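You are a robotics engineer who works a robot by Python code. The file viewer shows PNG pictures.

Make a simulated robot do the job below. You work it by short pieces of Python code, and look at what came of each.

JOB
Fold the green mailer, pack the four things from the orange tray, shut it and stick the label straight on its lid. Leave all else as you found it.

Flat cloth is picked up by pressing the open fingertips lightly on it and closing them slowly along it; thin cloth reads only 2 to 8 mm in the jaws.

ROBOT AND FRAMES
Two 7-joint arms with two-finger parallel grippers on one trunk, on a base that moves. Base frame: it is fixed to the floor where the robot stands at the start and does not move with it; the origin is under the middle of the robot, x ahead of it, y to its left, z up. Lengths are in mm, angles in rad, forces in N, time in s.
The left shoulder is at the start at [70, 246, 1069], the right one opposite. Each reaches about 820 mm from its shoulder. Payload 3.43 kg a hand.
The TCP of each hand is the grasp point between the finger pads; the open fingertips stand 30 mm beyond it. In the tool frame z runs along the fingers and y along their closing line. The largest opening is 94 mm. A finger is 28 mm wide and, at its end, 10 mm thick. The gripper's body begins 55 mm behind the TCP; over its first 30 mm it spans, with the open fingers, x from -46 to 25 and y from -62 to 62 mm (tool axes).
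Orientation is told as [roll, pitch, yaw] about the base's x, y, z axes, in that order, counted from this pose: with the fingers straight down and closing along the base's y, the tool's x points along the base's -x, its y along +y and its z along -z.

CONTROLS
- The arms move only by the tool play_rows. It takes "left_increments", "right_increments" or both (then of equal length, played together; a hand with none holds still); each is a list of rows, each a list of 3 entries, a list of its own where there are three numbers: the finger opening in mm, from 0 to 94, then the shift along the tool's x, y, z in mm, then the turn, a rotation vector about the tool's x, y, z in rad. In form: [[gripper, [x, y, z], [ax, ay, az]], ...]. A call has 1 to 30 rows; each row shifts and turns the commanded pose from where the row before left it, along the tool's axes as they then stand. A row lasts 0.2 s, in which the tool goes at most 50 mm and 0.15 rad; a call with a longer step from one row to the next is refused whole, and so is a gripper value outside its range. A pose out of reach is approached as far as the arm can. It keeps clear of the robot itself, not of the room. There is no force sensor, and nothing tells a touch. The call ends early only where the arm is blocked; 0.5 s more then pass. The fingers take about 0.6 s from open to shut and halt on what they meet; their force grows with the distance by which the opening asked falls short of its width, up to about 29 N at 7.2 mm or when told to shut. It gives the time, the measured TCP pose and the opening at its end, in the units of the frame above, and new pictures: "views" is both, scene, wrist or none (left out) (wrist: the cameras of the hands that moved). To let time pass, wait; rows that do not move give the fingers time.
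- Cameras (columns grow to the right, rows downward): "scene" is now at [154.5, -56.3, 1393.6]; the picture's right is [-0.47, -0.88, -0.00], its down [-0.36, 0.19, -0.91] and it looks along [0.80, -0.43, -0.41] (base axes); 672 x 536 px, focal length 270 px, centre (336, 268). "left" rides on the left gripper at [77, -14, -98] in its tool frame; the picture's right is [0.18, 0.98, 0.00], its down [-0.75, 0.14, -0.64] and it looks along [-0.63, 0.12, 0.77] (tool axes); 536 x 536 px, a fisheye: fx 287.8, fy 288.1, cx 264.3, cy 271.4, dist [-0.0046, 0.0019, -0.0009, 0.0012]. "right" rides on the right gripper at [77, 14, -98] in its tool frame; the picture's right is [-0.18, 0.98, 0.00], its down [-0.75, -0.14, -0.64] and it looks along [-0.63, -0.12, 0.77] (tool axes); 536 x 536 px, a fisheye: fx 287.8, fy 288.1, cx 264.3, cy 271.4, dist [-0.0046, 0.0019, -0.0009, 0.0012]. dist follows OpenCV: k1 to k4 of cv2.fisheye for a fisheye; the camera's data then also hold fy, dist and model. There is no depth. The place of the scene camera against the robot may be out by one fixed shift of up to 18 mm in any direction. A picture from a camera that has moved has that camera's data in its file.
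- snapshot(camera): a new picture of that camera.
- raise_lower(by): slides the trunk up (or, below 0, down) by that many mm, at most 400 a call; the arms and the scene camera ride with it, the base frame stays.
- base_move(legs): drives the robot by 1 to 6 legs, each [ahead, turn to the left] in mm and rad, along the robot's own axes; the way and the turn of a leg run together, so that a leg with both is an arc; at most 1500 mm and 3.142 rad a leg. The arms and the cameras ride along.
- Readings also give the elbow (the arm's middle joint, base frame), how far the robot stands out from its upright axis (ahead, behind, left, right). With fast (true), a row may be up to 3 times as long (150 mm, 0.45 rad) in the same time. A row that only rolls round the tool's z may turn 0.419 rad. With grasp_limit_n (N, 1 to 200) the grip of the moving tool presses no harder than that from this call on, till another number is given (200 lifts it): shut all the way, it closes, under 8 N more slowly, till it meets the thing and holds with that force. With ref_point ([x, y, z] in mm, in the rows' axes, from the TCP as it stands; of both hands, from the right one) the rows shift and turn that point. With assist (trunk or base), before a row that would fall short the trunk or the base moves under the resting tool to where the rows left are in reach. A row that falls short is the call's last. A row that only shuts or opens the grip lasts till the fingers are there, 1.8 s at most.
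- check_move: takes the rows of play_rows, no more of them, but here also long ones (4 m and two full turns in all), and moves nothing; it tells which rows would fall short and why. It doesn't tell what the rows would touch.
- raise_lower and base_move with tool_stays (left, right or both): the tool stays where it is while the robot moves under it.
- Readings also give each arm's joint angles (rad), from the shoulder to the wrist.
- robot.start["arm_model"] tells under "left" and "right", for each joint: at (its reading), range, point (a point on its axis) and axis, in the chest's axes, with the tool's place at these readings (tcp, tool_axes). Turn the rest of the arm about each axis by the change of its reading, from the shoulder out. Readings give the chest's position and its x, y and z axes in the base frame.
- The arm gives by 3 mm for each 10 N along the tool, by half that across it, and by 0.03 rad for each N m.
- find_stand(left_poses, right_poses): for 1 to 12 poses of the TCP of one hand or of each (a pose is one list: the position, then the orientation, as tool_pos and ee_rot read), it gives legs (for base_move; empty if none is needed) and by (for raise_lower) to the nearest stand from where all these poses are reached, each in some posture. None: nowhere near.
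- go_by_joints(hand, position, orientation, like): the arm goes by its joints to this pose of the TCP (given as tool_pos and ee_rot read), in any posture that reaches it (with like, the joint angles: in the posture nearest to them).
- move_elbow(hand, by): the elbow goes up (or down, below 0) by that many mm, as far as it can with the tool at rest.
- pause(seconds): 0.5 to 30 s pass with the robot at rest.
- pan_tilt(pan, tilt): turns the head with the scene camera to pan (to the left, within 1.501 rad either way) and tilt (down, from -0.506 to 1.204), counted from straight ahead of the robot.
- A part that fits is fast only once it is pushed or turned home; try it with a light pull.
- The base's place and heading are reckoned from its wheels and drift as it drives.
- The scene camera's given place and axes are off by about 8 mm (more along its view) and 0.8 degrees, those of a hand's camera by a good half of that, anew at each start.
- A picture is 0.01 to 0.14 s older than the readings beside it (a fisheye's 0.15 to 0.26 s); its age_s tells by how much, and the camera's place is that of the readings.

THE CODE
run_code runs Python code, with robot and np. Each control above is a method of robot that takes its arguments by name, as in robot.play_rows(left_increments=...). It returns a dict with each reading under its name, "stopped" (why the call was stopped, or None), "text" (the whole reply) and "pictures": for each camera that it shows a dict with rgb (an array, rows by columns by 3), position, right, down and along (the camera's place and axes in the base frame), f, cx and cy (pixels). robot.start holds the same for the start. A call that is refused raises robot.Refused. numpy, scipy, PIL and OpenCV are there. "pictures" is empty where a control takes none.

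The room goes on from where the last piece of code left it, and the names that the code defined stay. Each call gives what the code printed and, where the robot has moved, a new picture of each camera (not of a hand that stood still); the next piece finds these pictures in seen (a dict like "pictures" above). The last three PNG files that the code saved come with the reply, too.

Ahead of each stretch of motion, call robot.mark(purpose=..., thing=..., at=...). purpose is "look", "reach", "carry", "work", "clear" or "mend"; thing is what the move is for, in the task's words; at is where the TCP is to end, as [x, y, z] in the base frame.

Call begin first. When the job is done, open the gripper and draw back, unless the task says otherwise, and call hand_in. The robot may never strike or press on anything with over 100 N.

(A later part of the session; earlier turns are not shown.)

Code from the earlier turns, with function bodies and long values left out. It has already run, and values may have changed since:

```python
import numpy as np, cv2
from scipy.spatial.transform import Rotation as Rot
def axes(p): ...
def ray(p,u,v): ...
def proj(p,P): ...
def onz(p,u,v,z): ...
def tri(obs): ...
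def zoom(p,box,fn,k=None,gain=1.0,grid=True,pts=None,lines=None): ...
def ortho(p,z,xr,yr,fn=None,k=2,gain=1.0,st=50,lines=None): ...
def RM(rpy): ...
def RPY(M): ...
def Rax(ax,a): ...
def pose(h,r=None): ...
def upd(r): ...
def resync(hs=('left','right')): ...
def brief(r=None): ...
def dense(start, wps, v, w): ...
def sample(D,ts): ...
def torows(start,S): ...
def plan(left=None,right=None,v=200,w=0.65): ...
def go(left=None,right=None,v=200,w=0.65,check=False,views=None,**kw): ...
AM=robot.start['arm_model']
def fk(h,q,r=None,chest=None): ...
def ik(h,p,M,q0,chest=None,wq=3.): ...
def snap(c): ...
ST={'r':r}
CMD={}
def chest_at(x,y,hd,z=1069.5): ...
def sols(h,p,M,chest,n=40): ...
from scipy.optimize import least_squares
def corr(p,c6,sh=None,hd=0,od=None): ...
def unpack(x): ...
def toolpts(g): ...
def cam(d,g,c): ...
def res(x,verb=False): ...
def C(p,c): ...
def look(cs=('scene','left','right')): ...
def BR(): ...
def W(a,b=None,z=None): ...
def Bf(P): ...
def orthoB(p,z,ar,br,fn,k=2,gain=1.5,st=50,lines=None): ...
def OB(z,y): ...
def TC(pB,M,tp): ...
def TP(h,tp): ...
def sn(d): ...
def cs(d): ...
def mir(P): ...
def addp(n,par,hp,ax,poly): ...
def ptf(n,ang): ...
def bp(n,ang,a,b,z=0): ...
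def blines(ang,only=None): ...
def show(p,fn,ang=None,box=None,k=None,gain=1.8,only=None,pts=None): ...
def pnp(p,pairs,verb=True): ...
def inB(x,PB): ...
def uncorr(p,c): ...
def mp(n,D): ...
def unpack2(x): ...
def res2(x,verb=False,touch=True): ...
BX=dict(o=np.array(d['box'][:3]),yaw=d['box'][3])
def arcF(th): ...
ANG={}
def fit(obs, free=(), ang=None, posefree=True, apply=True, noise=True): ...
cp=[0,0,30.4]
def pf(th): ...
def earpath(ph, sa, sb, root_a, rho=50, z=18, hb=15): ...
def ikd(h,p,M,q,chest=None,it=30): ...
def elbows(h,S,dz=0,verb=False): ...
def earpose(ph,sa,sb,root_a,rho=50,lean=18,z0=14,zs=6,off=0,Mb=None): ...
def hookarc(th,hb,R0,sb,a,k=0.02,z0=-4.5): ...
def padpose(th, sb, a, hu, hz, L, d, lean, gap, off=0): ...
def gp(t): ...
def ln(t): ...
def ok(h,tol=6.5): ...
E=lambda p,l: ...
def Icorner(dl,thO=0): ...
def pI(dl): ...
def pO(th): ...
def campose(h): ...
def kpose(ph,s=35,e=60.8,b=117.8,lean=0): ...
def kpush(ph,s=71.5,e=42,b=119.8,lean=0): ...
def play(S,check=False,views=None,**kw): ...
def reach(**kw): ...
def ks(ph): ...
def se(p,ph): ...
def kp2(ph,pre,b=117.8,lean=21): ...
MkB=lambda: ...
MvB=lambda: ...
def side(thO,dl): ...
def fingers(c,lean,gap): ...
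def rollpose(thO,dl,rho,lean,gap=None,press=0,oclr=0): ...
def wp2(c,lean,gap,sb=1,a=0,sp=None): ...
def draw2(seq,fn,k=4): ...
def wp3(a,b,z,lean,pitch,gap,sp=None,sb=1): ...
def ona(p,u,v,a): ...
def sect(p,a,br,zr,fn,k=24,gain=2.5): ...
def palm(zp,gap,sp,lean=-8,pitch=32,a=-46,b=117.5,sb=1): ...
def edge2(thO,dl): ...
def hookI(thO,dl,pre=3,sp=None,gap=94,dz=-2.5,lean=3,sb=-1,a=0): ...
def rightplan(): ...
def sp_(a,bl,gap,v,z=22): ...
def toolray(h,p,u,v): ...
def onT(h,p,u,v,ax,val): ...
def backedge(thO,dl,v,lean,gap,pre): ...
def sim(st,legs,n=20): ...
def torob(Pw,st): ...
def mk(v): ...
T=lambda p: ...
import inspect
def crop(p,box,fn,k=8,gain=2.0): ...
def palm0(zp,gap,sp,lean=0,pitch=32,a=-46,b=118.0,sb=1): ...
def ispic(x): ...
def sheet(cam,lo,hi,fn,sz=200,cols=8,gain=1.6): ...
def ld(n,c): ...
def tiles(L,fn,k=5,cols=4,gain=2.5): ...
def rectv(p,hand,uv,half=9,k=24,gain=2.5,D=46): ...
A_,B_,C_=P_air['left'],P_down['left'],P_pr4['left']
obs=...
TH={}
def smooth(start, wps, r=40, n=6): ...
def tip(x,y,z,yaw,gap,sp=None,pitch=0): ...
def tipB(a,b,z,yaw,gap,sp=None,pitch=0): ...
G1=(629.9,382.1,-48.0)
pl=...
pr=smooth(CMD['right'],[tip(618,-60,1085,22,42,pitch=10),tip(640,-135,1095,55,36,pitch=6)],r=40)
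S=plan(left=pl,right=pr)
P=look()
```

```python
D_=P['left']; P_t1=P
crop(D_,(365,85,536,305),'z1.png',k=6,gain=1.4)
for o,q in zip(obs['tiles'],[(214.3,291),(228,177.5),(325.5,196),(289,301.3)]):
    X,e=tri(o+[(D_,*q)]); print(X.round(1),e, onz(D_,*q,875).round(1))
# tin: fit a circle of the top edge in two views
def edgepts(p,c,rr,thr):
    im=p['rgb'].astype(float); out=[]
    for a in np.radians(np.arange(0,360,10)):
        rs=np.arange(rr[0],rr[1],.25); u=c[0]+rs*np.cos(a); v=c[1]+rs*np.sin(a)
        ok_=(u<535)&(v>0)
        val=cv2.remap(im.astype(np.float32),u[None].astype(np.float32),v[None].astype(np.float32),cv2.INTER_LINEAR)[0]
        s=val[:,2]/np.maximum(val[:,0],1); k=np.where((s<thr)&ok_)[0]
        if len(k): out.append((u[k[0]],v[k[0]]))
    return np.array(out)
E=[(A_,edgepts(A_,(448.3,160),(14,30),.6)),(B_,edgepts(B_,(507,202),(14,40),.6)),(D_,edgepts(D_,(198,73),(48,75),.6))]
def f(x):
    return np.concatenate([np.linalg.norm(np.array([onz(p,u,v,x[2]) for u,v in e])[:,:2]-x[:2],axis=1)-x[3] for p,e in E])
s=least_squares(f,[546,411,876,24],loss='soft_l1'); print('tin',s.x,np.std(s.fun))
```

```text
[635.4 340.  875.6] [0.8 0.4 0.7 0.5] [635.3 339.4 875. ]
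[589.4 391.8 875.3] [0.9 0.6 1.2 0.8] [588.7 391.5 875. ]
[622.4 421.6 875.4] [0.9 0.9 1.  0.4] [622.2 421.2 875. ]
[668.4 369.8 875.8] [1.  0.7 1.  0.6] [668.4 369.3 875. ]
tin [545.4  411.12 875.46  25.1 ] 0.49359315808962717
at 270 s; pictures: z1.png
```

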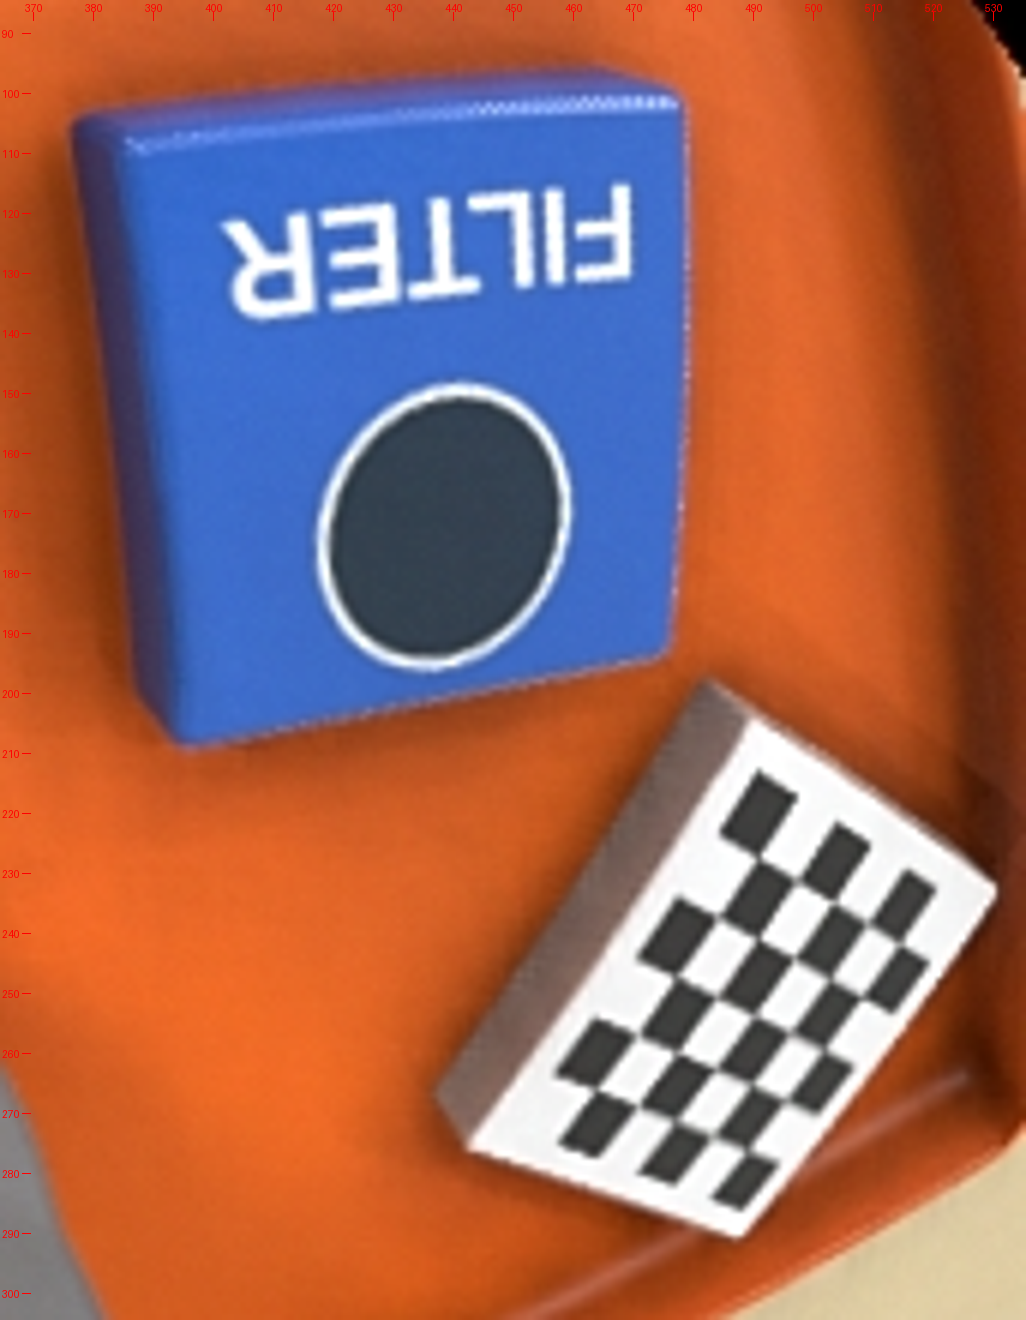

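```python
for n,qs in (('filter',[(394,210),(384.5,108),(479.3,100.5),(476.5,193.5)]),('check',[(442.4,276),(489.6,204),(530.8,232.7),(487.4,291)])):
    X=[]
    for o,q in zip(obs[n],qs):
        x,e=tri(o+[(D_,*q)]); X.append(x); print(n,x.round(1),e)
    X=np.array(X); TH[n]=X
    print('  centre',X.mean(0).round(1),'sides',[round(float(np.linalg.norm((X[(i+1)%4]-X[i])[:2])),1) for i in range(4)],'dirs',[round(float(np.degrees(np.arctan2(*(X[(i+1)%4]-X[i])[1::-1]))),1) for i in range(4)])
print(tri(obs['check_bot'][0]+[(D_,482.5,197.3)]), tri(obs['tiles_bot'][0]+[(D_,231.5,168.5)]))
def grip(h,g,lim=None):
    kw={'grasp_limit_n':lim} if lim else {}
    r=robot.play_rows(**{h+'_increments':[[g,[0,0,0],[0,0,0]]]},**kw); upd(r); CMD[h][2]=float(g); print('gap',r[h+'_finger_gap'],'t',r['t']); return r[h+'_finger_gap']
g=grip('left',0,16)
if 40<g<47:
    pl=smooth(CMD['left'],[tip(G1[0],G1[1]-2,915,G1[2],0,140),tip(628,325,968,-33,0),tipB(20,58,102,-3,0,pitch=3),tipB(21,55,25,0,0,pitch=3),tipB(21,55,3.2,0,0,60,pitch=3)],r=[20,40,24,8])
    if reach(left=pl):
        for p,M,_ in plan(left=pl)['left']: print(Bf(p+M@cp).round(0),end=' ')
        robot.mark(purpose="carry",thing="TILES box",at=[float(x) for x in pl[-1][0]])
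        go(left=pl)
        P=look()
```

```text
filter [649.2 447.3 874. ] [1.3 1.3 1.4 0.5]
filter [601.8 465.7 873.1] [0.5 0.4 0.7 0.3]
filter [620.  513.5 873.8] [0.5 0.3 0.2]
filter [667.7 496.  873.2] [0.1 0.7 0.7 0.3]
  centre [634.7 480.6 873.5] sides [50.9, 51.1, 50.9, 52.1] dirs [158.7, 69.2, -20.1, -110.8]
check [715.5 460.2 871.4] [0.9 0.5 1.3 0.8]
check [682.4 505.3 870.8] [1.2 1.  1.4 0.5]
check [726.1 538.1 872.1] [1.1 0.9 1.4 0.5]
check [759.4 493.3 871.9] [1.3 0.9 1.7 0.8]
  centre [720.9 499.3 871.6] sides [56.0, 54.6, 55.9, 55.0] dirs [126.3, 36.9, -53.3, -143.0]
(array([683.09, 506.18, 861.35]), array([1.4, 0.7, 1.6, 0.6])) (array([589.84, 391.83, 863.18]), array([0.7, 0.5, 1. , 1. ]))
gap 44.1 t 270.8
check 13 rows: every row is in reach
[ 13. 266.  15.] [ 13. 264.  41.] [ 12. 245.  71.] [ 12. 218.  93.] [ 12. 187. 103.] [ 14. 152. 104.] [ 17. 116. 103.] [ 19.  80. 102.] [20. 57. 79.] [21. 56. 41.] [21. 55. 20.] [21. 55.  9.] [21. 55.  3.] t 273.9 stopped None base [102.8, 35.7, -0.075] chest z 1149.9
  left [634.7 171.2 897.3] [0.003, -0.048, 0.003] gap 44.1 err [-1.8  1.   1. ] [0. 0. 0.] elb [431.7, 344.7, 1300.1] q [2.227, 0.347, 0.508, 1.728, -0.679, -0.935, 1.112]
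  right [ 636.6 -134.8 1124.6] [-0.08, -0.058, 0.963] gap 35.6 err [-0.2  0.2 -0.6] [0.   0.01 0.  ] elb [358.8, -348.2, 1305.6] q [2.258, 0.522, 1.107, 1.51, -0.504, -1.766, 0.356]
at 274 s; pictures: scene, left
```

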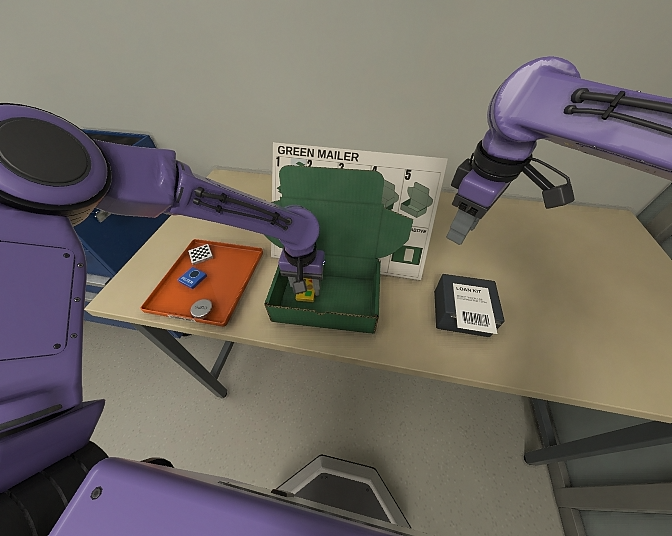

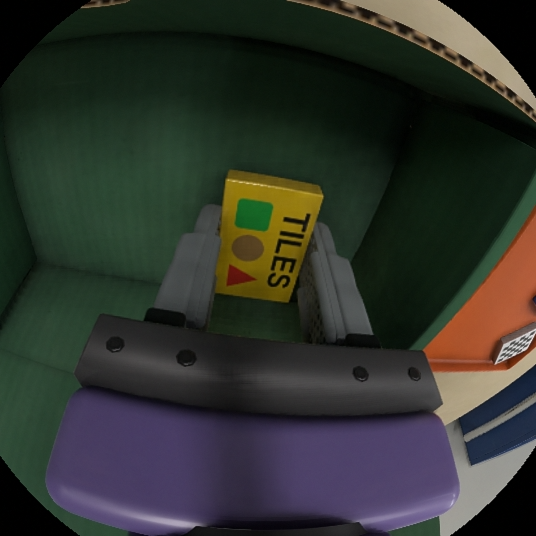

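```python
G2=(713.7,493.9,36.6)
p0,M0,_=CMD['left']
robot.mark(purpose="clear",thing="TILES box",at=[float(x) for x in p0+[0,0,90]])
grip('left',56)
pl=smooth(CMD['left'],[tipB(20,56,102,0,58,pitch=3),tip(634,345,962,15,64),tip(G2[0]-4,G2[1]-6,925,G2[2]-2,68),tip(G2[0],G2[1],884,G2[2],68,130)],r=[22,60,30])
if reach(left=pl):
    for p,M,_ in plan(left=pl)['left']: print(Bf(p+M@cp).round(0),end=' ')
    robot.mark(purpose="reach",thing="checker block in the orange tray",at=[float(x) for x in pl[-1][0]])
    go(left=pl)
    P=look()
    def foot(w,gap):
        p,M=w[0],w[1]; out=[]
        for s in(1,-1):
            out.append([p+M@np.array([x,s*y,30.4]) for x,y in((13.5,gap/2),(-13.5,gap/2),(-13.5,gap/2+10),(13.5,gap/2+10),(13.5,gap/2))])
        return out
    zoom(P['left'],(140,80,420,330),'z1.png',k=4,gain=1.3,lines=foot(tip(G2[0],G2[1],864,G2[2],68),68)+[np.vstack([TH['check'],TH['check'][:1]])])
```

```text
gap 55.9 t 274.4
check 14 rows: every row is in reach
[21. 55. 22.] [20. 56. 59.] [20. 61. 96.] [ 19.  97. 101.] [ 19. 134. 101.] [ 18. 172. 100.] [ 20. 209.  98.] [ 29. 245.  94.] [ 43. 279.  86.] [ 60. 311.  78.] [ 77. 344.  70.] [ 90. 368.  55.] [ 95. 377.  33.] [ 97. 379.  21.] t 278.0 stopped None base [102.8, 35.7, -0.075] chest z 1150.5
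  left [711.4 494.9 914.4] [0.006, 0.0, 0.637] gap 68.5 err [-2.3  1.   0. ] [ 0.01  0.   -0.  ] elb [409.3, 453.1, 1239.9] q [2.114, 0.742, 0.288, 1.093, -0.356, -1.281, 0.925]
  right [ 636.4 -134.9 1124.7] [-0.08, -0.058, 0.963] gap 35.6 err [-0.4  0.1 -0.5] [0.   0.01 0.  ] elb [358.8, -348.2, 1305.6] q [2.258, 0.522, 1.107, 1.511, -0.506, -1.765, 0.356]
at 278 s; pictures: scene, left, z1.png
```

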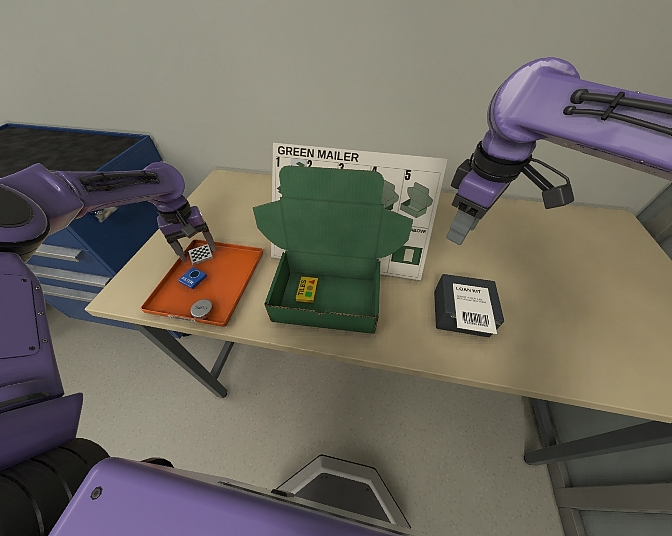

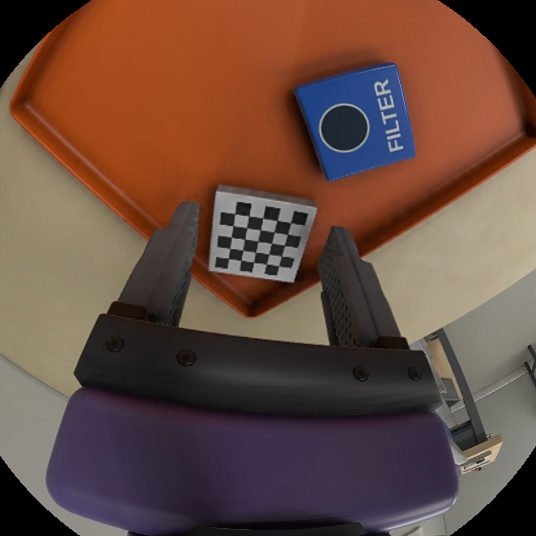

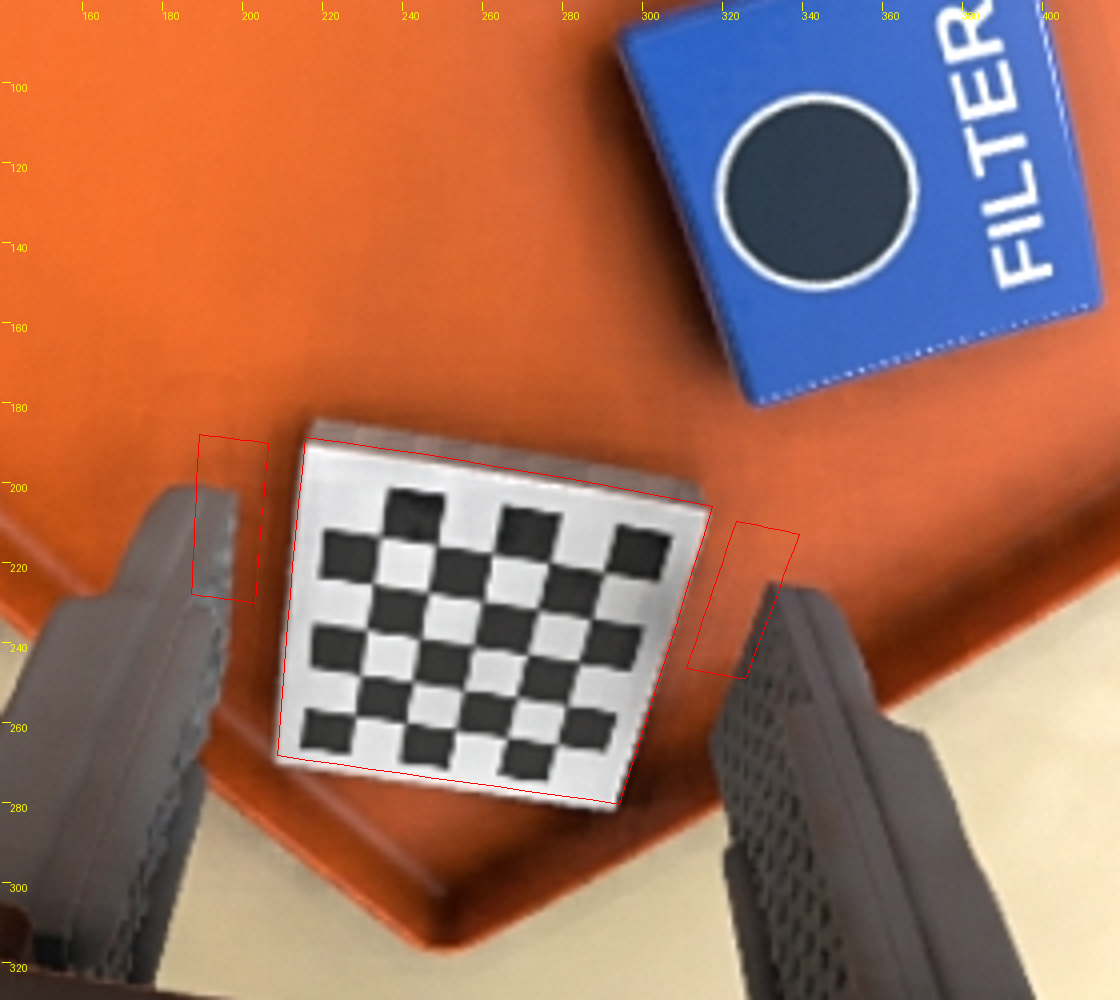

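```python
pl=[tip(G2[0]+1.5,G2[1],863.6,G2[2],68,60)]
robot.mark(purpose="reach",thing="checker block in the orange tray",at=[float(x) for x in pl[-1][0]])
go(left=pl)
g=grip('left',0,16)
if 52<g<58:
    pl=smooth(CMD['left'],[tip(G2[0],G2[1]-2,910,G2[2],0,140),tip(632,350,968,15,0),tipB(13,-42,104,0,0,pitch=3),tipB(15,-45,25,0,0,pitch=3),tipB(15,-45,2.3,0,0,60,pitch=3)],r=[20,60,24,8])
    if reach(left=pl):
        for p,M,_ in plan(left=pl)['left']: print(Bf(p+M@cp).round(0),end=' ')
        robot.mark(purpose="carry",thing="checker block",at=[float(x) for x in pl[-1][0]])
        go(left=pl)
        P=look()
```

```text
t 279.0 stopped None base [102.8, 35.7, -0.075] chest z 1150.6
  left [712.7 493.3 894.3] [0.006, 0.0, 0.637] gap 68.5 err [-2.5 -0.6  0.3] [ 0.01  0.   -0.  ] elb [413.2, 449.3, 1226.8] q [2.054, 0.731, 0.298, 1.063, -0.351, -1.246, 0.901]
  right [ 636.2 -135.  1124.9] [-0.081, -0.061, 0.965] gap 35.6 err [-0.6  0.  -0.3] [0. 0. 0.] elb [358.8, -348.2, 1305.6] q [2.258, 0.522, 1.107, 1.511, -0.506, -1.765, 0.356]
gap 55.4 t 280.1
check 18 rows: every row is in reach
[ 98. 378.  14.] [ 95. 374.  42.] [ 79. 346.  60.] [ 60. 314.  73.] [ 42. 282.  86.] [ 27. 249.  97.] [ 18. 212. 103.] [ 14. 173. 105.] [ 14. 135. 105.] [ 14.  96. 105.] [ 14.  57. 104.] [ 13.  19. 104.] [ 13. -20. 104.] [ 14. -43.  78.] [ 15. -44.  40.] [ 15. -45.  20.] [ 15. -45.   8.] [ 15. -45.   2.] t 284.1 stopped None base [102.8, 35.7, -0.075] chest z 1150.5
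  left [630.7  71.9 896. ] [-0.002, -0.049, -0.002] gap 55.4 err [0.2 1.7 0.6] [-0.  0. -0.] elb [443.0, 269.6, 1290.5] q [2.164, 0.093, 0.597, 1.587, -0.55, -0.951, 1.211]
  right [ 636.6 -135.1 1124.6] [-0.08, -0.06, 0.962] gap 35.6 err [-0.2 -0.1 -0.6] [ 0.    0.01 -0.  ] elb [358.8, -348.2, 1305.6] q [2.258, 0.522, 1.107, 1.511, -0.506, -1.765, 0.356]
at 284 s; pictures: scene, left
```

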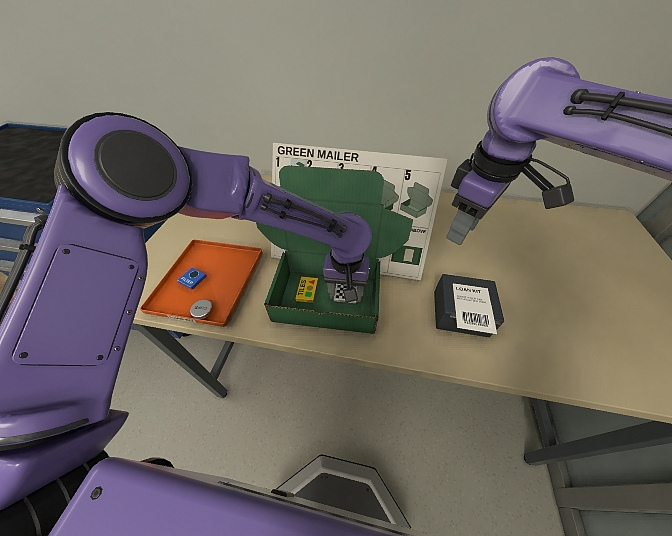

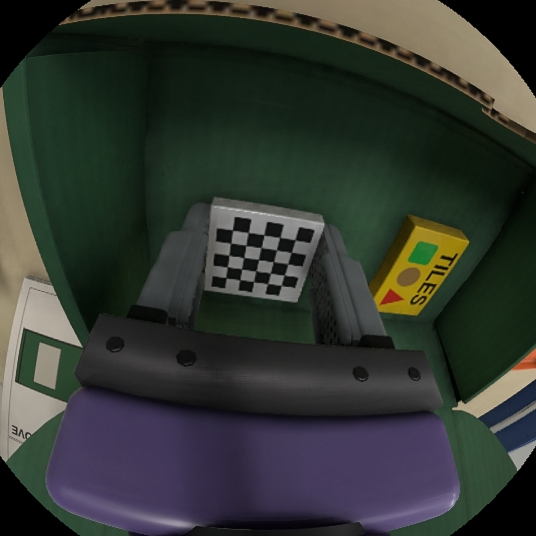

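```python
L_=P['left']
print([Bf(onz(L_,u,v,862.7+10.5)).round(0) for u,v in [(211,206),(324,223),(298,302),(204,290)]])
print([Bf(onz(L_,u,v,862.7+12.5)).round(0) for u,v in [(418,225),(469,241),(420,316),(375,312)]])
G3=(634.7,480.6,-20.7)
p0,M0,_=CMD['left']
robot.mark(purpose="clear",thing="checker block",at=[float(x) for x in p0+[0,0,90]])
grip('left',66)
pl=smooth(CMD['left'],[tipB(14,-44,102,0,66,pitch=3),tip(630,330,962,-12,66),tip(G3[0],G3[1]-4,930,G3[2],66),tip(G3[0],G3[1],888,G3[2],66),tip(G3[0]+1,G3[1],864,G3[2],66,70)],r=[22,60,30,8])
if reach(left=pl):
    for p,M,_ in plan(left=pl)['left']: print(Bf(p+M@cp).round(0),end=' ')
    robot.mark(purpose="reach",thing="FILTER box in the orange tray",at=[float(x) for x in pl[-1][0]])
    go(left=pl)
    P=look()
```

```text
[array([ -4., -73.,  10.]), array([ -5., -18.,  10.]), array([ 53., -16.,  10.]), array([ 54., -73.,  10.])]
[array([-17.,  31.,  12.]), array([-17.,  72.,  12.]), array([51., 77., 12.]), array([52., 38., 12.])]
gap 66.1 t 284.7
check 17 rows: every row is in reach
[ 15. -45.  21.] [ 14. -44.  59.] [ 14. -39.  96.] [ 14.  -2. 102.] [ 14.  36. 101.] [ 13.  74. 101.] [ 13. 112. 100.] [ 13. 150. 100.] [ 13. 188.  99.] [ 14. 226.  95.] [ 14. 264.  88.] [ 16. 301.  81.] [ 17. 338.  72.] [ 18. 363.  47.] [ 18. 365.  21.] [ 18. 365.   8.] [ 19. 365.   1.] t 288.6 stopped None base [102.8, 35.7, -0.075] chest z 1150.6
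  left [632.8 481.4 893.5] [0.003, 0.004, -0.363] gap 66.1 err [-2.9  0.8 -0.9] [ 0.  0. -0.] elb [336.3, 515.2, 1235.4] q [2.346, 1.061, 0.312, 1.539, -0.803, -1.264, 0.204]
  right [ 636.4 -134.8 1124.8] [-0.08, -0.061, 0.965] gap 35.6 err [-0.4  0.2 -0.4] [0. 0. 0.] elb [358.8, -348.2, 1305.6] q [2.258, 0.522, 1.107, 1.51, -0.504, -1.766, 0.356]
at 289 s; pictures: scene, left
```

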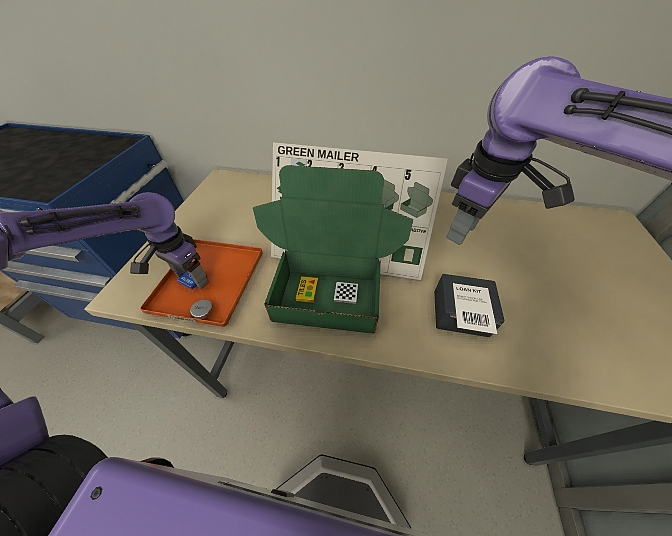

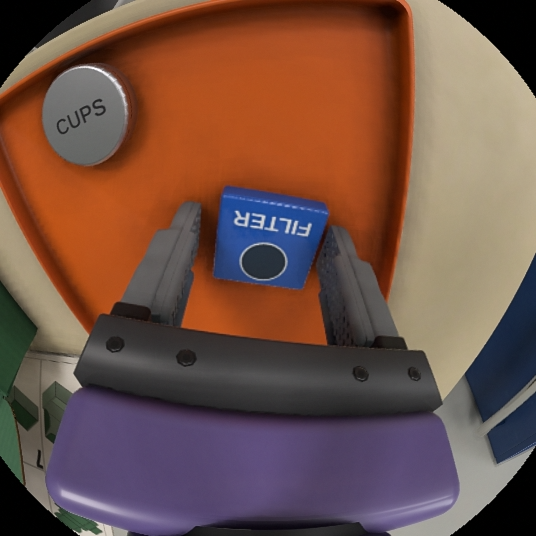

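```python
g=grip('left',0,16)
if 47<g<54:
    pl=smooth(CMD['left'],[tip(G3[0],G3[1]-2,910,G3[2],0,140),tip(610,335,968,-12,0),tipB(-35,-54,104,0,0),tipB(-36,-57,25,0,0),tipB(-36,-57,1.8,0,0,60)],r=[20,60,24,8])
    if reach(left=pl):
        robot.mark(purpose="carry",thing="FILTER box",at=[float(x) for x in pl[-1][0]])
        go(left=pl)
        P=look()
```

```text
gap 51.2 t 289.7
check 18 rows: every row is in reach
t 293.8 stopped None base [102.8, 35.7, -0.075] chest z 1152.8
  left [581.4  59.9 895.4] [-0.001, 0.004, -0.001] gap 51.2 err [0.4 1.7 0.5] [-0.  0. -0.] elb [436.5, 266.7, 1305.7] q [2.215, 0.084, 0.627, 1.726, -0.552, -0.922, 1.292]
  right [ 636.5 -135.1 1124.6] [-0.08, -0.061, 0.965] gap 35.6 err [-0.3 -0.1 -0.6] [0. 0. 0.] elb [358.8, -348.2, 1305.6] q [2.257, 0.522, 1.107, 1.511, -0.506, -1.765, 0.356]
at 294 s; pictures: scene, left
```

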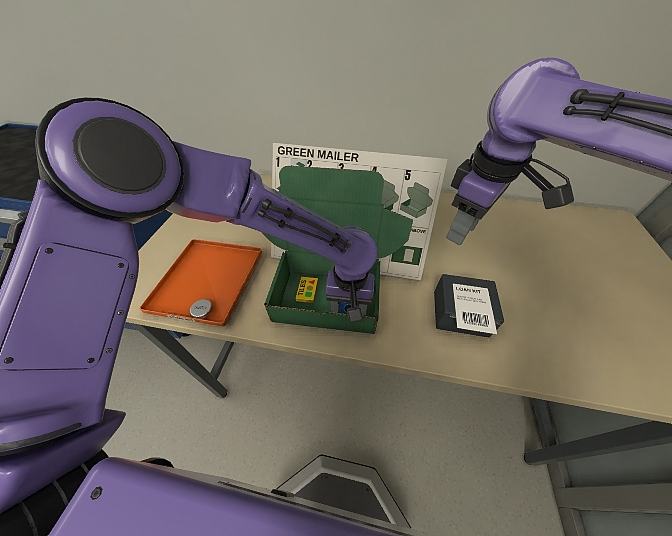

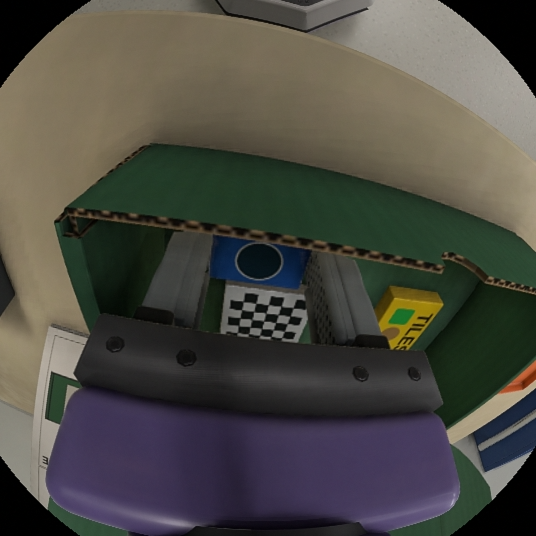

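```python
G4=(546.5,410.5,1.0)
p0,M0,_=CMD['left']
robot.mark(purpose="clear",thing="FILTER box",at=[float(x) for x in p0+[0,0,90]])
grip('left',61)
pl=smooth(CMD['left'],[tipB(-36,-56,102,0,62),tip(556,315,962,0,65),tip(G4[0],G4[1]-4,935,G4[2],65),tip(G4[0],G4[1],888,G4[2],65),tip(G4[0]+1,G4[1],864.5,G4[2],65,70)],r=[22,45,30,8])
if reach(left=pl):
    for p,M,_ in plan(left=pl)['left']: print(Bf(p+M@cp).round(0),end=' ')
    robot.mark(purpose="reach",thing="CUPS tin in the orange tray",at=[float(x) for x in pl[-1][0]])
    go(left=pl)
    P=look()
    print(Bf(onz(P['left'],264,240,875.5)), TP('left',cp))
```

```text
gap 61.3 t 294.4
check 15 rows: every row is in reach
[-36. -57.  22.] [-36. -56.  62.] [-37. -48.  98.] [-41.  -9. 102.] [-45.  31. 101.] [-48.  71. 101.] [-52. 110. 100.] [-56. 150. 100.] [-60. 189.  98.] [-64. 228.  91.] [-68. 266.  79.] [-71. 293.  53.] [-70. 295.  23.] [-70. 295.   9.] [-70. 295.   2.] t 297.8 stopped None base [102.8, 35.7, -0.075] chest z 1150.4
  left [547.2 411.2 895.3] [0.002, 0.005, 0.014] gap 64.3 err [-0.3  0.7  0.4] [ 0.    0.01 -0.  ] elb [289.7, 526.8, 1268.8] q [2.752, 1.063, -0.042, 2.012, -0.976, -1.141, 0.841]
  right [ 636.4 -134.8 1124.8] [-0.079, -0.059, 0.964] gap 35.6 err [-0.4  0.2 -0.4] [0.   0.01 0.  ] elb [358.8, -348.2, 1305.6] q [2.258, 0.522, 1.107, 1.511, -0.504, -1.766, 0.356]
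[-75.13 294.58  12.8 ] [-70.1 296.    2.2]
at 298 s; pictures: scene, left
```

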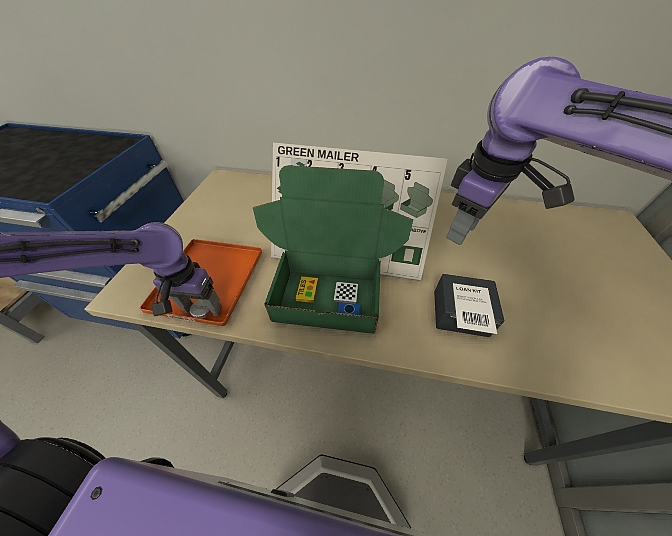

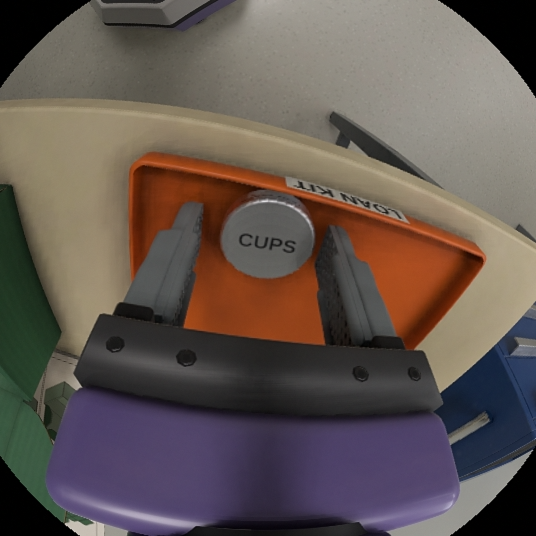

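```python
print(Bf(onz(P['left'],267.5,239.5,875.5)))
g=grip('left',0,16)
if 46<g<54:
    pl=smooth(CMD['left'],[tip(G4[0]+2,G4[1]-2,915,G4[2],0,140),tip(556,325,968,0,0),tipB(-36,14,104,0,0),tipB(-36.5,11.5,25,0,0),tipB(-36.5,11.5,2.6,0,0,60)],r=[20,45,24,8])
    if reach(left=pl):
        for p,M,_ in plan(left=pl)['left']: print(Bf(p+M@cp).round(0),end=' ')
        robot.mark(purpose="carry",thing="CUPS tin",at=[float(x) for x in pl[-1][0]])
        go(left=pl)
        P=look()
```

```text
[-75.77 296.2   12.8 ]
gap 49.0 t 298.9
check 14 rows: every row is in reach
[-69. 295.  16.] [-69. 292.  43.] [-66. 266.  70.] [-63. 232.  90.] [-59. 195. 102.] [-54. 157. 105.] [-49. 118. 105.] [-44.  79. 104.] [-39.  40. 104.] [-36.  13.  82.] [-36.  12.  42.] [-36.  12.  20.] [-36.  12.   8.] [-36.  12.   3.] t 302.1 stopped None base [102.8, 35.7, -0.075] chest z 1150.9
  left [580.5 127.5 898.9] [-0.001, 0.001, -0.001] gap 49.0 err [-0.1  0.8  3.2] [-0.  0. -0.] elb [429.4, 324.7, 1312.9] q [2.276, 0.267, 0.55, 1.862, -0.653, -0.902, 1.236]
  right [ 636.7 -134.6 1124.6] [-0.079, -0.059, 0.964] gap 35.6 err [-0.1  0.4 -0.6] [0.   0.01 0.  ] elb [359.7, -350.4, 1309.3] q [2.26, 0.522, 1.107, 1.51, -0.503, -1.768, 0.356]
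at 302 s; pictures: scene, left
```

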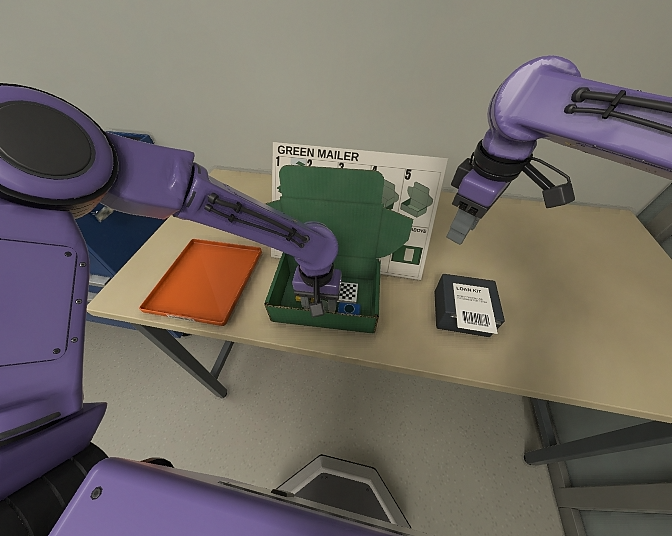

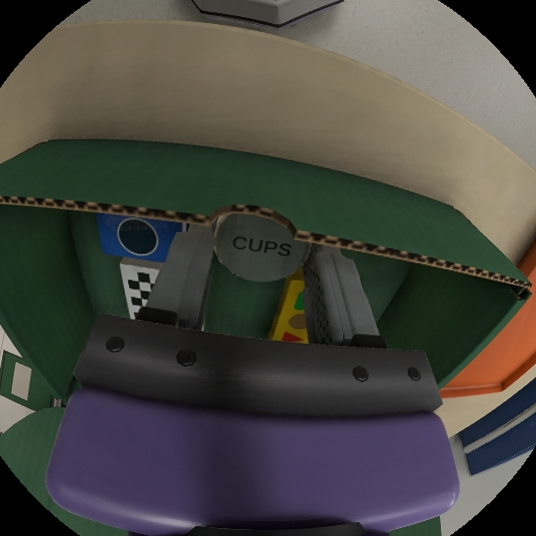

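```python
LH={'a':82.3,'z':77.4,'b':0.0}
def lidax(phi): return np.array([-cs(phi),0,sn(phi)]),np.array([-sn(phi),0,-cs(phi)])
def flap(sb,phi,beta,gap,sp=None,s=109,w=48,tau=8,back=0,dn=0,H=None):
    H=H or LH; d,n=lidax(phi); eb=np.array([0,sb,0.]); wv=eb*cs(beta)+n*sn(beta); nf=n*cs(beta)-eb*sn(beta)
    z=-d*cs(tau)-wv*sn(tau); x=wv*cs(tau)-d*sn(tau); y=np.cross(z,x)
    pB=np.array([H['a'],H['b']+sb*110.4,H['z']])+d*s+wv*w+nf*(-1.3+dn)-z*back
    M=BR()@np.array([x,y,z]).T; o=(W(pB)-M@np.array(cp),M,float(gap))
    return o+(sp,) if sp else o
def track(h,wps,dz=0,dx=0,q0=None,start=None,n=None):
    r=ST['r']; ch=(np.array(r['chest position'])+[dx,0,dz],np.array(r['chest axes']).T); q=np.array(q0 if q0 is not None else r[h+'_joint angles']); rg=np.array(AM[h]['range'])
    for w in wps:
        for _ in range(3): q,e=ik(h,w[0],w[1],q,chest=ch)
        m=np.minimum(q-rg[:,0],rg[:,1]-q); pts=fk(h,q,chest=ch)[2]
        print(h[0],w[0].round(0),'e',round(e,1),'q',q.round(2),'margin',m.min().round(2),int(m.argmin())+1,'elb',pts[3].round(0),'wr',pts[5].round(0))
    return q
print(BR())
for dz in (100,):
  for h,sb in(('left',1),('right',-1)):
    pre=[tipB(-10,90,170,-25,30),tipB(10,150,200,-55,30)] if sb==1 else []
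    track(h,pre+[flap(sb,93.5,0,30,back=35),flap(sb,93.5,0,0)]+[flap(sb,93.5-b/96*12,b,0) for b in(24,48,72,96)]+[flap(sb,f,96,0) for f in(70,60,50,42)]+[flap(sb,42,96,20,back=30)],dz=dz)
```

```text
[[ 1.  0.  0.]
 [-0.  1.  0.]
 [ 0.  0.  1.]]
l [ 607.  205. 1063.] e 0.0 q [ 2.38  0.56  0.57  1.86 -0.64 -1.18  0.73] margin 0.58 1 elb [ 395.  407. 1417.] wr [ 607.  205. 1253.]
l [ 627.  265. 1093.] e 0.0 q [ 2.39  0.77  0.62  1.8  -0.66 -1.41  0.17] margin 0.58 1 elb [ 375.  456. 1395.] wr [ 627.  265. 1283.]
l [ 711.  283. 1113.] e 0.0 q [ 2.1   0.71  0.87  1.3  -0.45 -1.64 -0.63] margin 0.87 1 elb [ 416.  437. 1352.] wr [ 723.  309. 1301.]
l [ 709.  278. 1079.] e 0.0 q [ 2.04  0.72  0.87  1.33 -0.51 -1.55 -0.65] margin 0.92 1 elb [ 421.  437. 1340.] wr [ 721.  304. 1267.]
l [ 681.  274. 1079.] e 0.0 q [ 2.21  0.8   0.73  1.59 -0.66 -1.34 -0.2 ] margin 0.76 1 elb [ 393.  460. 1362.] wr [ 671.  298. 1268.]
l [ 655.  262. 1077.] e 0.0 q [ 2.37  0.79  0.59  1.8  -0.81 -1.15  0.3 ] margin 0.6 1 elb [ 374.  462. 1388.] wr [ 628.  279. 1265.]
l [ 637.  243. 1074.] e 0.0 q [ 2.49  0.67  0.45  1.94 -0.91 -0.96  0.82] margin 0.47 1 elb [ 368.  438. 1422.] wr [ 594.  251. 1259.]
l [ 627.  221. 1070.] e 0.0 q [ 2.57  0.46  0.37  2.01 -0.94 -0.79  1.32] margin 0.4 1 elb [ 368.  387. 1457.] wr [ 574.  219. 1252.]
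l [ 603.  221. 1053.] e 0.0 q [ 2.59  0.53  0.35  2.24 -1.58 -0.72  1.87] margin 0.28 4 elb [ 360.  405. 1454.] wr [ 514.  219. 1221.]
l [ 585.  221. 1035.] e 0.0 q [ 2.48  0.66  0.38  2.38 -2.04 -0.96  2.32] margin 0.13 4 elb [ 370.  437. 1420.] wr [ 468.  219. 1184.]
l [ 570.  221. 1013.] e 0.0 q [ 2.31  0.72  0.4   2.46 -2.36 -1.25  2.65] margin 0.05 4 elb [ 390.  449. 1382.] wr [ 429.  219. 1140.]
l [561. 221. 994.] e 0.0 q [ 2.13  0.73  0.4   2.47 -2.53 -1.5   2.86] margin 0.05 4 elb [ 411.  448. 1346.] wr [ 404.  219. 1101.]
l [ 536.  221. 1011.] e 15.1 q [ 2.08  0.79  0.48  2.51 -2.47 -1.61  2.82] margin 0.0 4 elb [ 406.  462. 1331.] wr [ 390.  210. 1109.]
r [ 711.  -52. 1113.] e 0.0 q [ 1.82  0.18  1.26  0.94 -0.52 -1.77 -0.39] margin 0.58 2 elb [ 438. -256. 1313.] wr [ 723.  -79. 1301.]
r [ 709.  -47. 1079.] e 0.0 q [ 1.77  0.18  1.25  0.97 -0.58 -1.69 -0.41] margin 0.58 2 elb [ 440. -256. 1298.] wr [ 721.  -74. 1267.]
r [ 680.  -43. 1079.] e 0.0 q [ 1.9   0.29  1.13  1.29 -0.69 -1.45  0.06] margin 0.69 2 elb [ 426. -288. 1331.] wr [ 671.  -68. 1268.]
r [ 655.  -31. 1077.] e 0.0 q [ 2.04  0.28  1.01  1.5  -0.79 -1.25  0.56] margin 0.69 2 elb [ 413. -287. 1365.] wr [ 627.  -49. 1265.]
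r [ 637.  -13. 1074.] e 0.0 q [ 2.17  0.19  0.89  1.61 -0.83 -1.09  1.06] margin 0.59 2 elb [ 403. -260. 1398.] wr [ 594.  -21. 1259.]
r [ 627.    9. 1070.] e 0.0 q [ 2.27  0.02  0.79  1.63 -0.8  -0.99  1.54] margin 0.43 2 elb [ 392. -214. 1422.] wr [ 573.   12. 1252.]
r [ 603.    9. 1053.] e 0.0 q [ 2.41 -0.08  0.7   1.86 -1.18 -0.72  1.9 ] margin 0.32 2 elb [ 367. -184. 1451.] wr [ 514.   12. 1221.]
r [ 585.    9. 1035.] e 0.0 q [ 2.42 -0.13  0.7   2.   -1.65 -0.77  2.44] margin 0.27 2 elb [ 366. -168. 1449.] wr [ 468.   12. 1184.]
r [ 570.    9. 1013.] e 0.0 q [ 2.35 -0.21  0.7   2.08 -1.92 -1.01  2.88] margin 0.12 7 elb [ 377. -149. 1431.] wr [ 429.   12. 1140.]
r [561.   9. 994.] e 0.0 q [ 2.05 -0.06  0.77  2.1  -2.03 -1.48  3.  ] margin 0.0 7 elb [ 424. -194. 1366.] wr [ 404.   12. 1101.]
r [ 536.    9. 1011.] e 0.0 q [ 2.02  0.02  0.86  2.19 -1.97 -1.62  3.  ] margin 0.0 7 elb [ 426. -215. 1361.] wr [ 379.   12. 1118.]
at 302 s; pictures: none, as the robot has not moved
```

```python
p0,M0,_=CMD['left']
robot.mark(purpose="clear",thing="CUPS tin",at=[float(x) for x in p0+[0,0,104]])
grip('left',57.5)
r=robot.raise_lower(by=104,tool_stays='right'); upd(r); CMD['left'][0]=CMD['left'][0]+[0,0,104]; brief(); print(r['trunk travel left (down, up)'])
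P=look()
```

```text
gap 58.0 t 302.7
t 304.9 stopped None base [102.8, 35.7, -0.075] chest z 1253.3
  left [ 579.5  127.7 1001.2] [0.001, 0.001, -0.001] gap 58.0 err [-1.1  1.   1.5] [ 0.  0. -0.] elb [426.9, 321.5, 1415.6] q [2.272, 0.267, 0.552, 1.861, -0.656, -0.901, 1.237]
  right [ 636.6 -135.1 1124. ] [-0.079, -0.059, 0.964] gap 35.6 err [-0.2 -0.1 -1.2] [0.   0.01 0.  ] elb [376.8, -361.5, 1372.0] q [2.096, 0.562, 1.066, 1.63, -0.759, -1.536, 0.342]
[-834.0, 6.0]
at 305 s; pictures: scene, left
```

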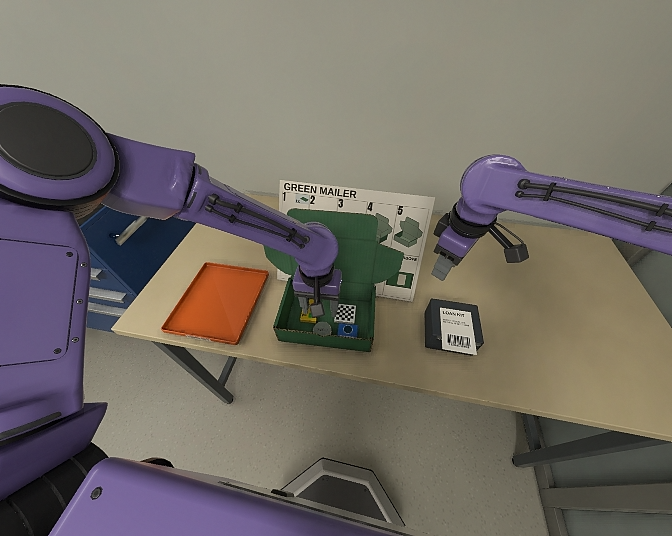

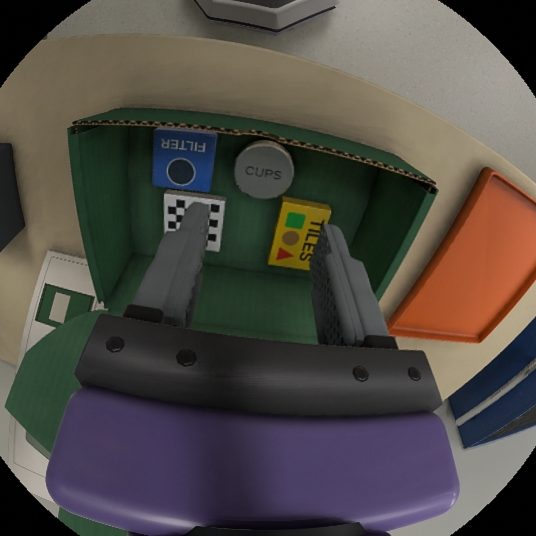

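```python
show(P['left'],'s_left.png',ang=ANG,box=(0,90,460,470),k=3,only=['B','F','K','OR','OL','T','TR','TL'])
show(P['right'],'s_right.png',ang=ANG,box=(240,120,510,340),k=4,only=['B','F','K','OR','OL','T','TR','TL','U'],gain=1.5)
orthoB(P['left'],12,(-90,90),(-130,130),'z1.png',k=4,gain=2.0,st=20)
def chain(h,wps):
    rows=torows(CMD[h],[w[:3] for w in wps]); c=robot.check_move(**{h+'_increments':rows}); print(h,c['text'])
kw=dict(tau=3,w=51)
for h,sb in(('left',1),('right',-1)):
    pre=[tipB(10,150,200,-55,30)] if sb==1 else []
    chain(h,pre+[flap(sb,93.5,0,30,back=35,**kw),flap(sb,93.5,0,0,**kw)]+[flap(sb,93.5-b/96*12,b,0,**kw) for b in(24,48,72,96)]+[flap(sb,f,96,0,**kw) for f in(75,70,65,60,55,50,45)]+[flap(sb,45,96,20,back=28,**kw)]+[flap(sb,45,96,20,back=28,H=dict(LH,b=sb*bb),**kw) for bb in(40,80)])
```

```text
left left hand would fall short: row 15, 16, 17 (row 15: joint 4 at its end (1 is at the shoulder); short by 13.0 mm and 0.0 rad; the last pose is in reach with the trunk moved by -250.0 mm; with assist the robot looks for a place from which the rows are in reach)
right every row is in reach
at 305 s; pictures: scene, s_left.png, s_right.png, z1.png
```

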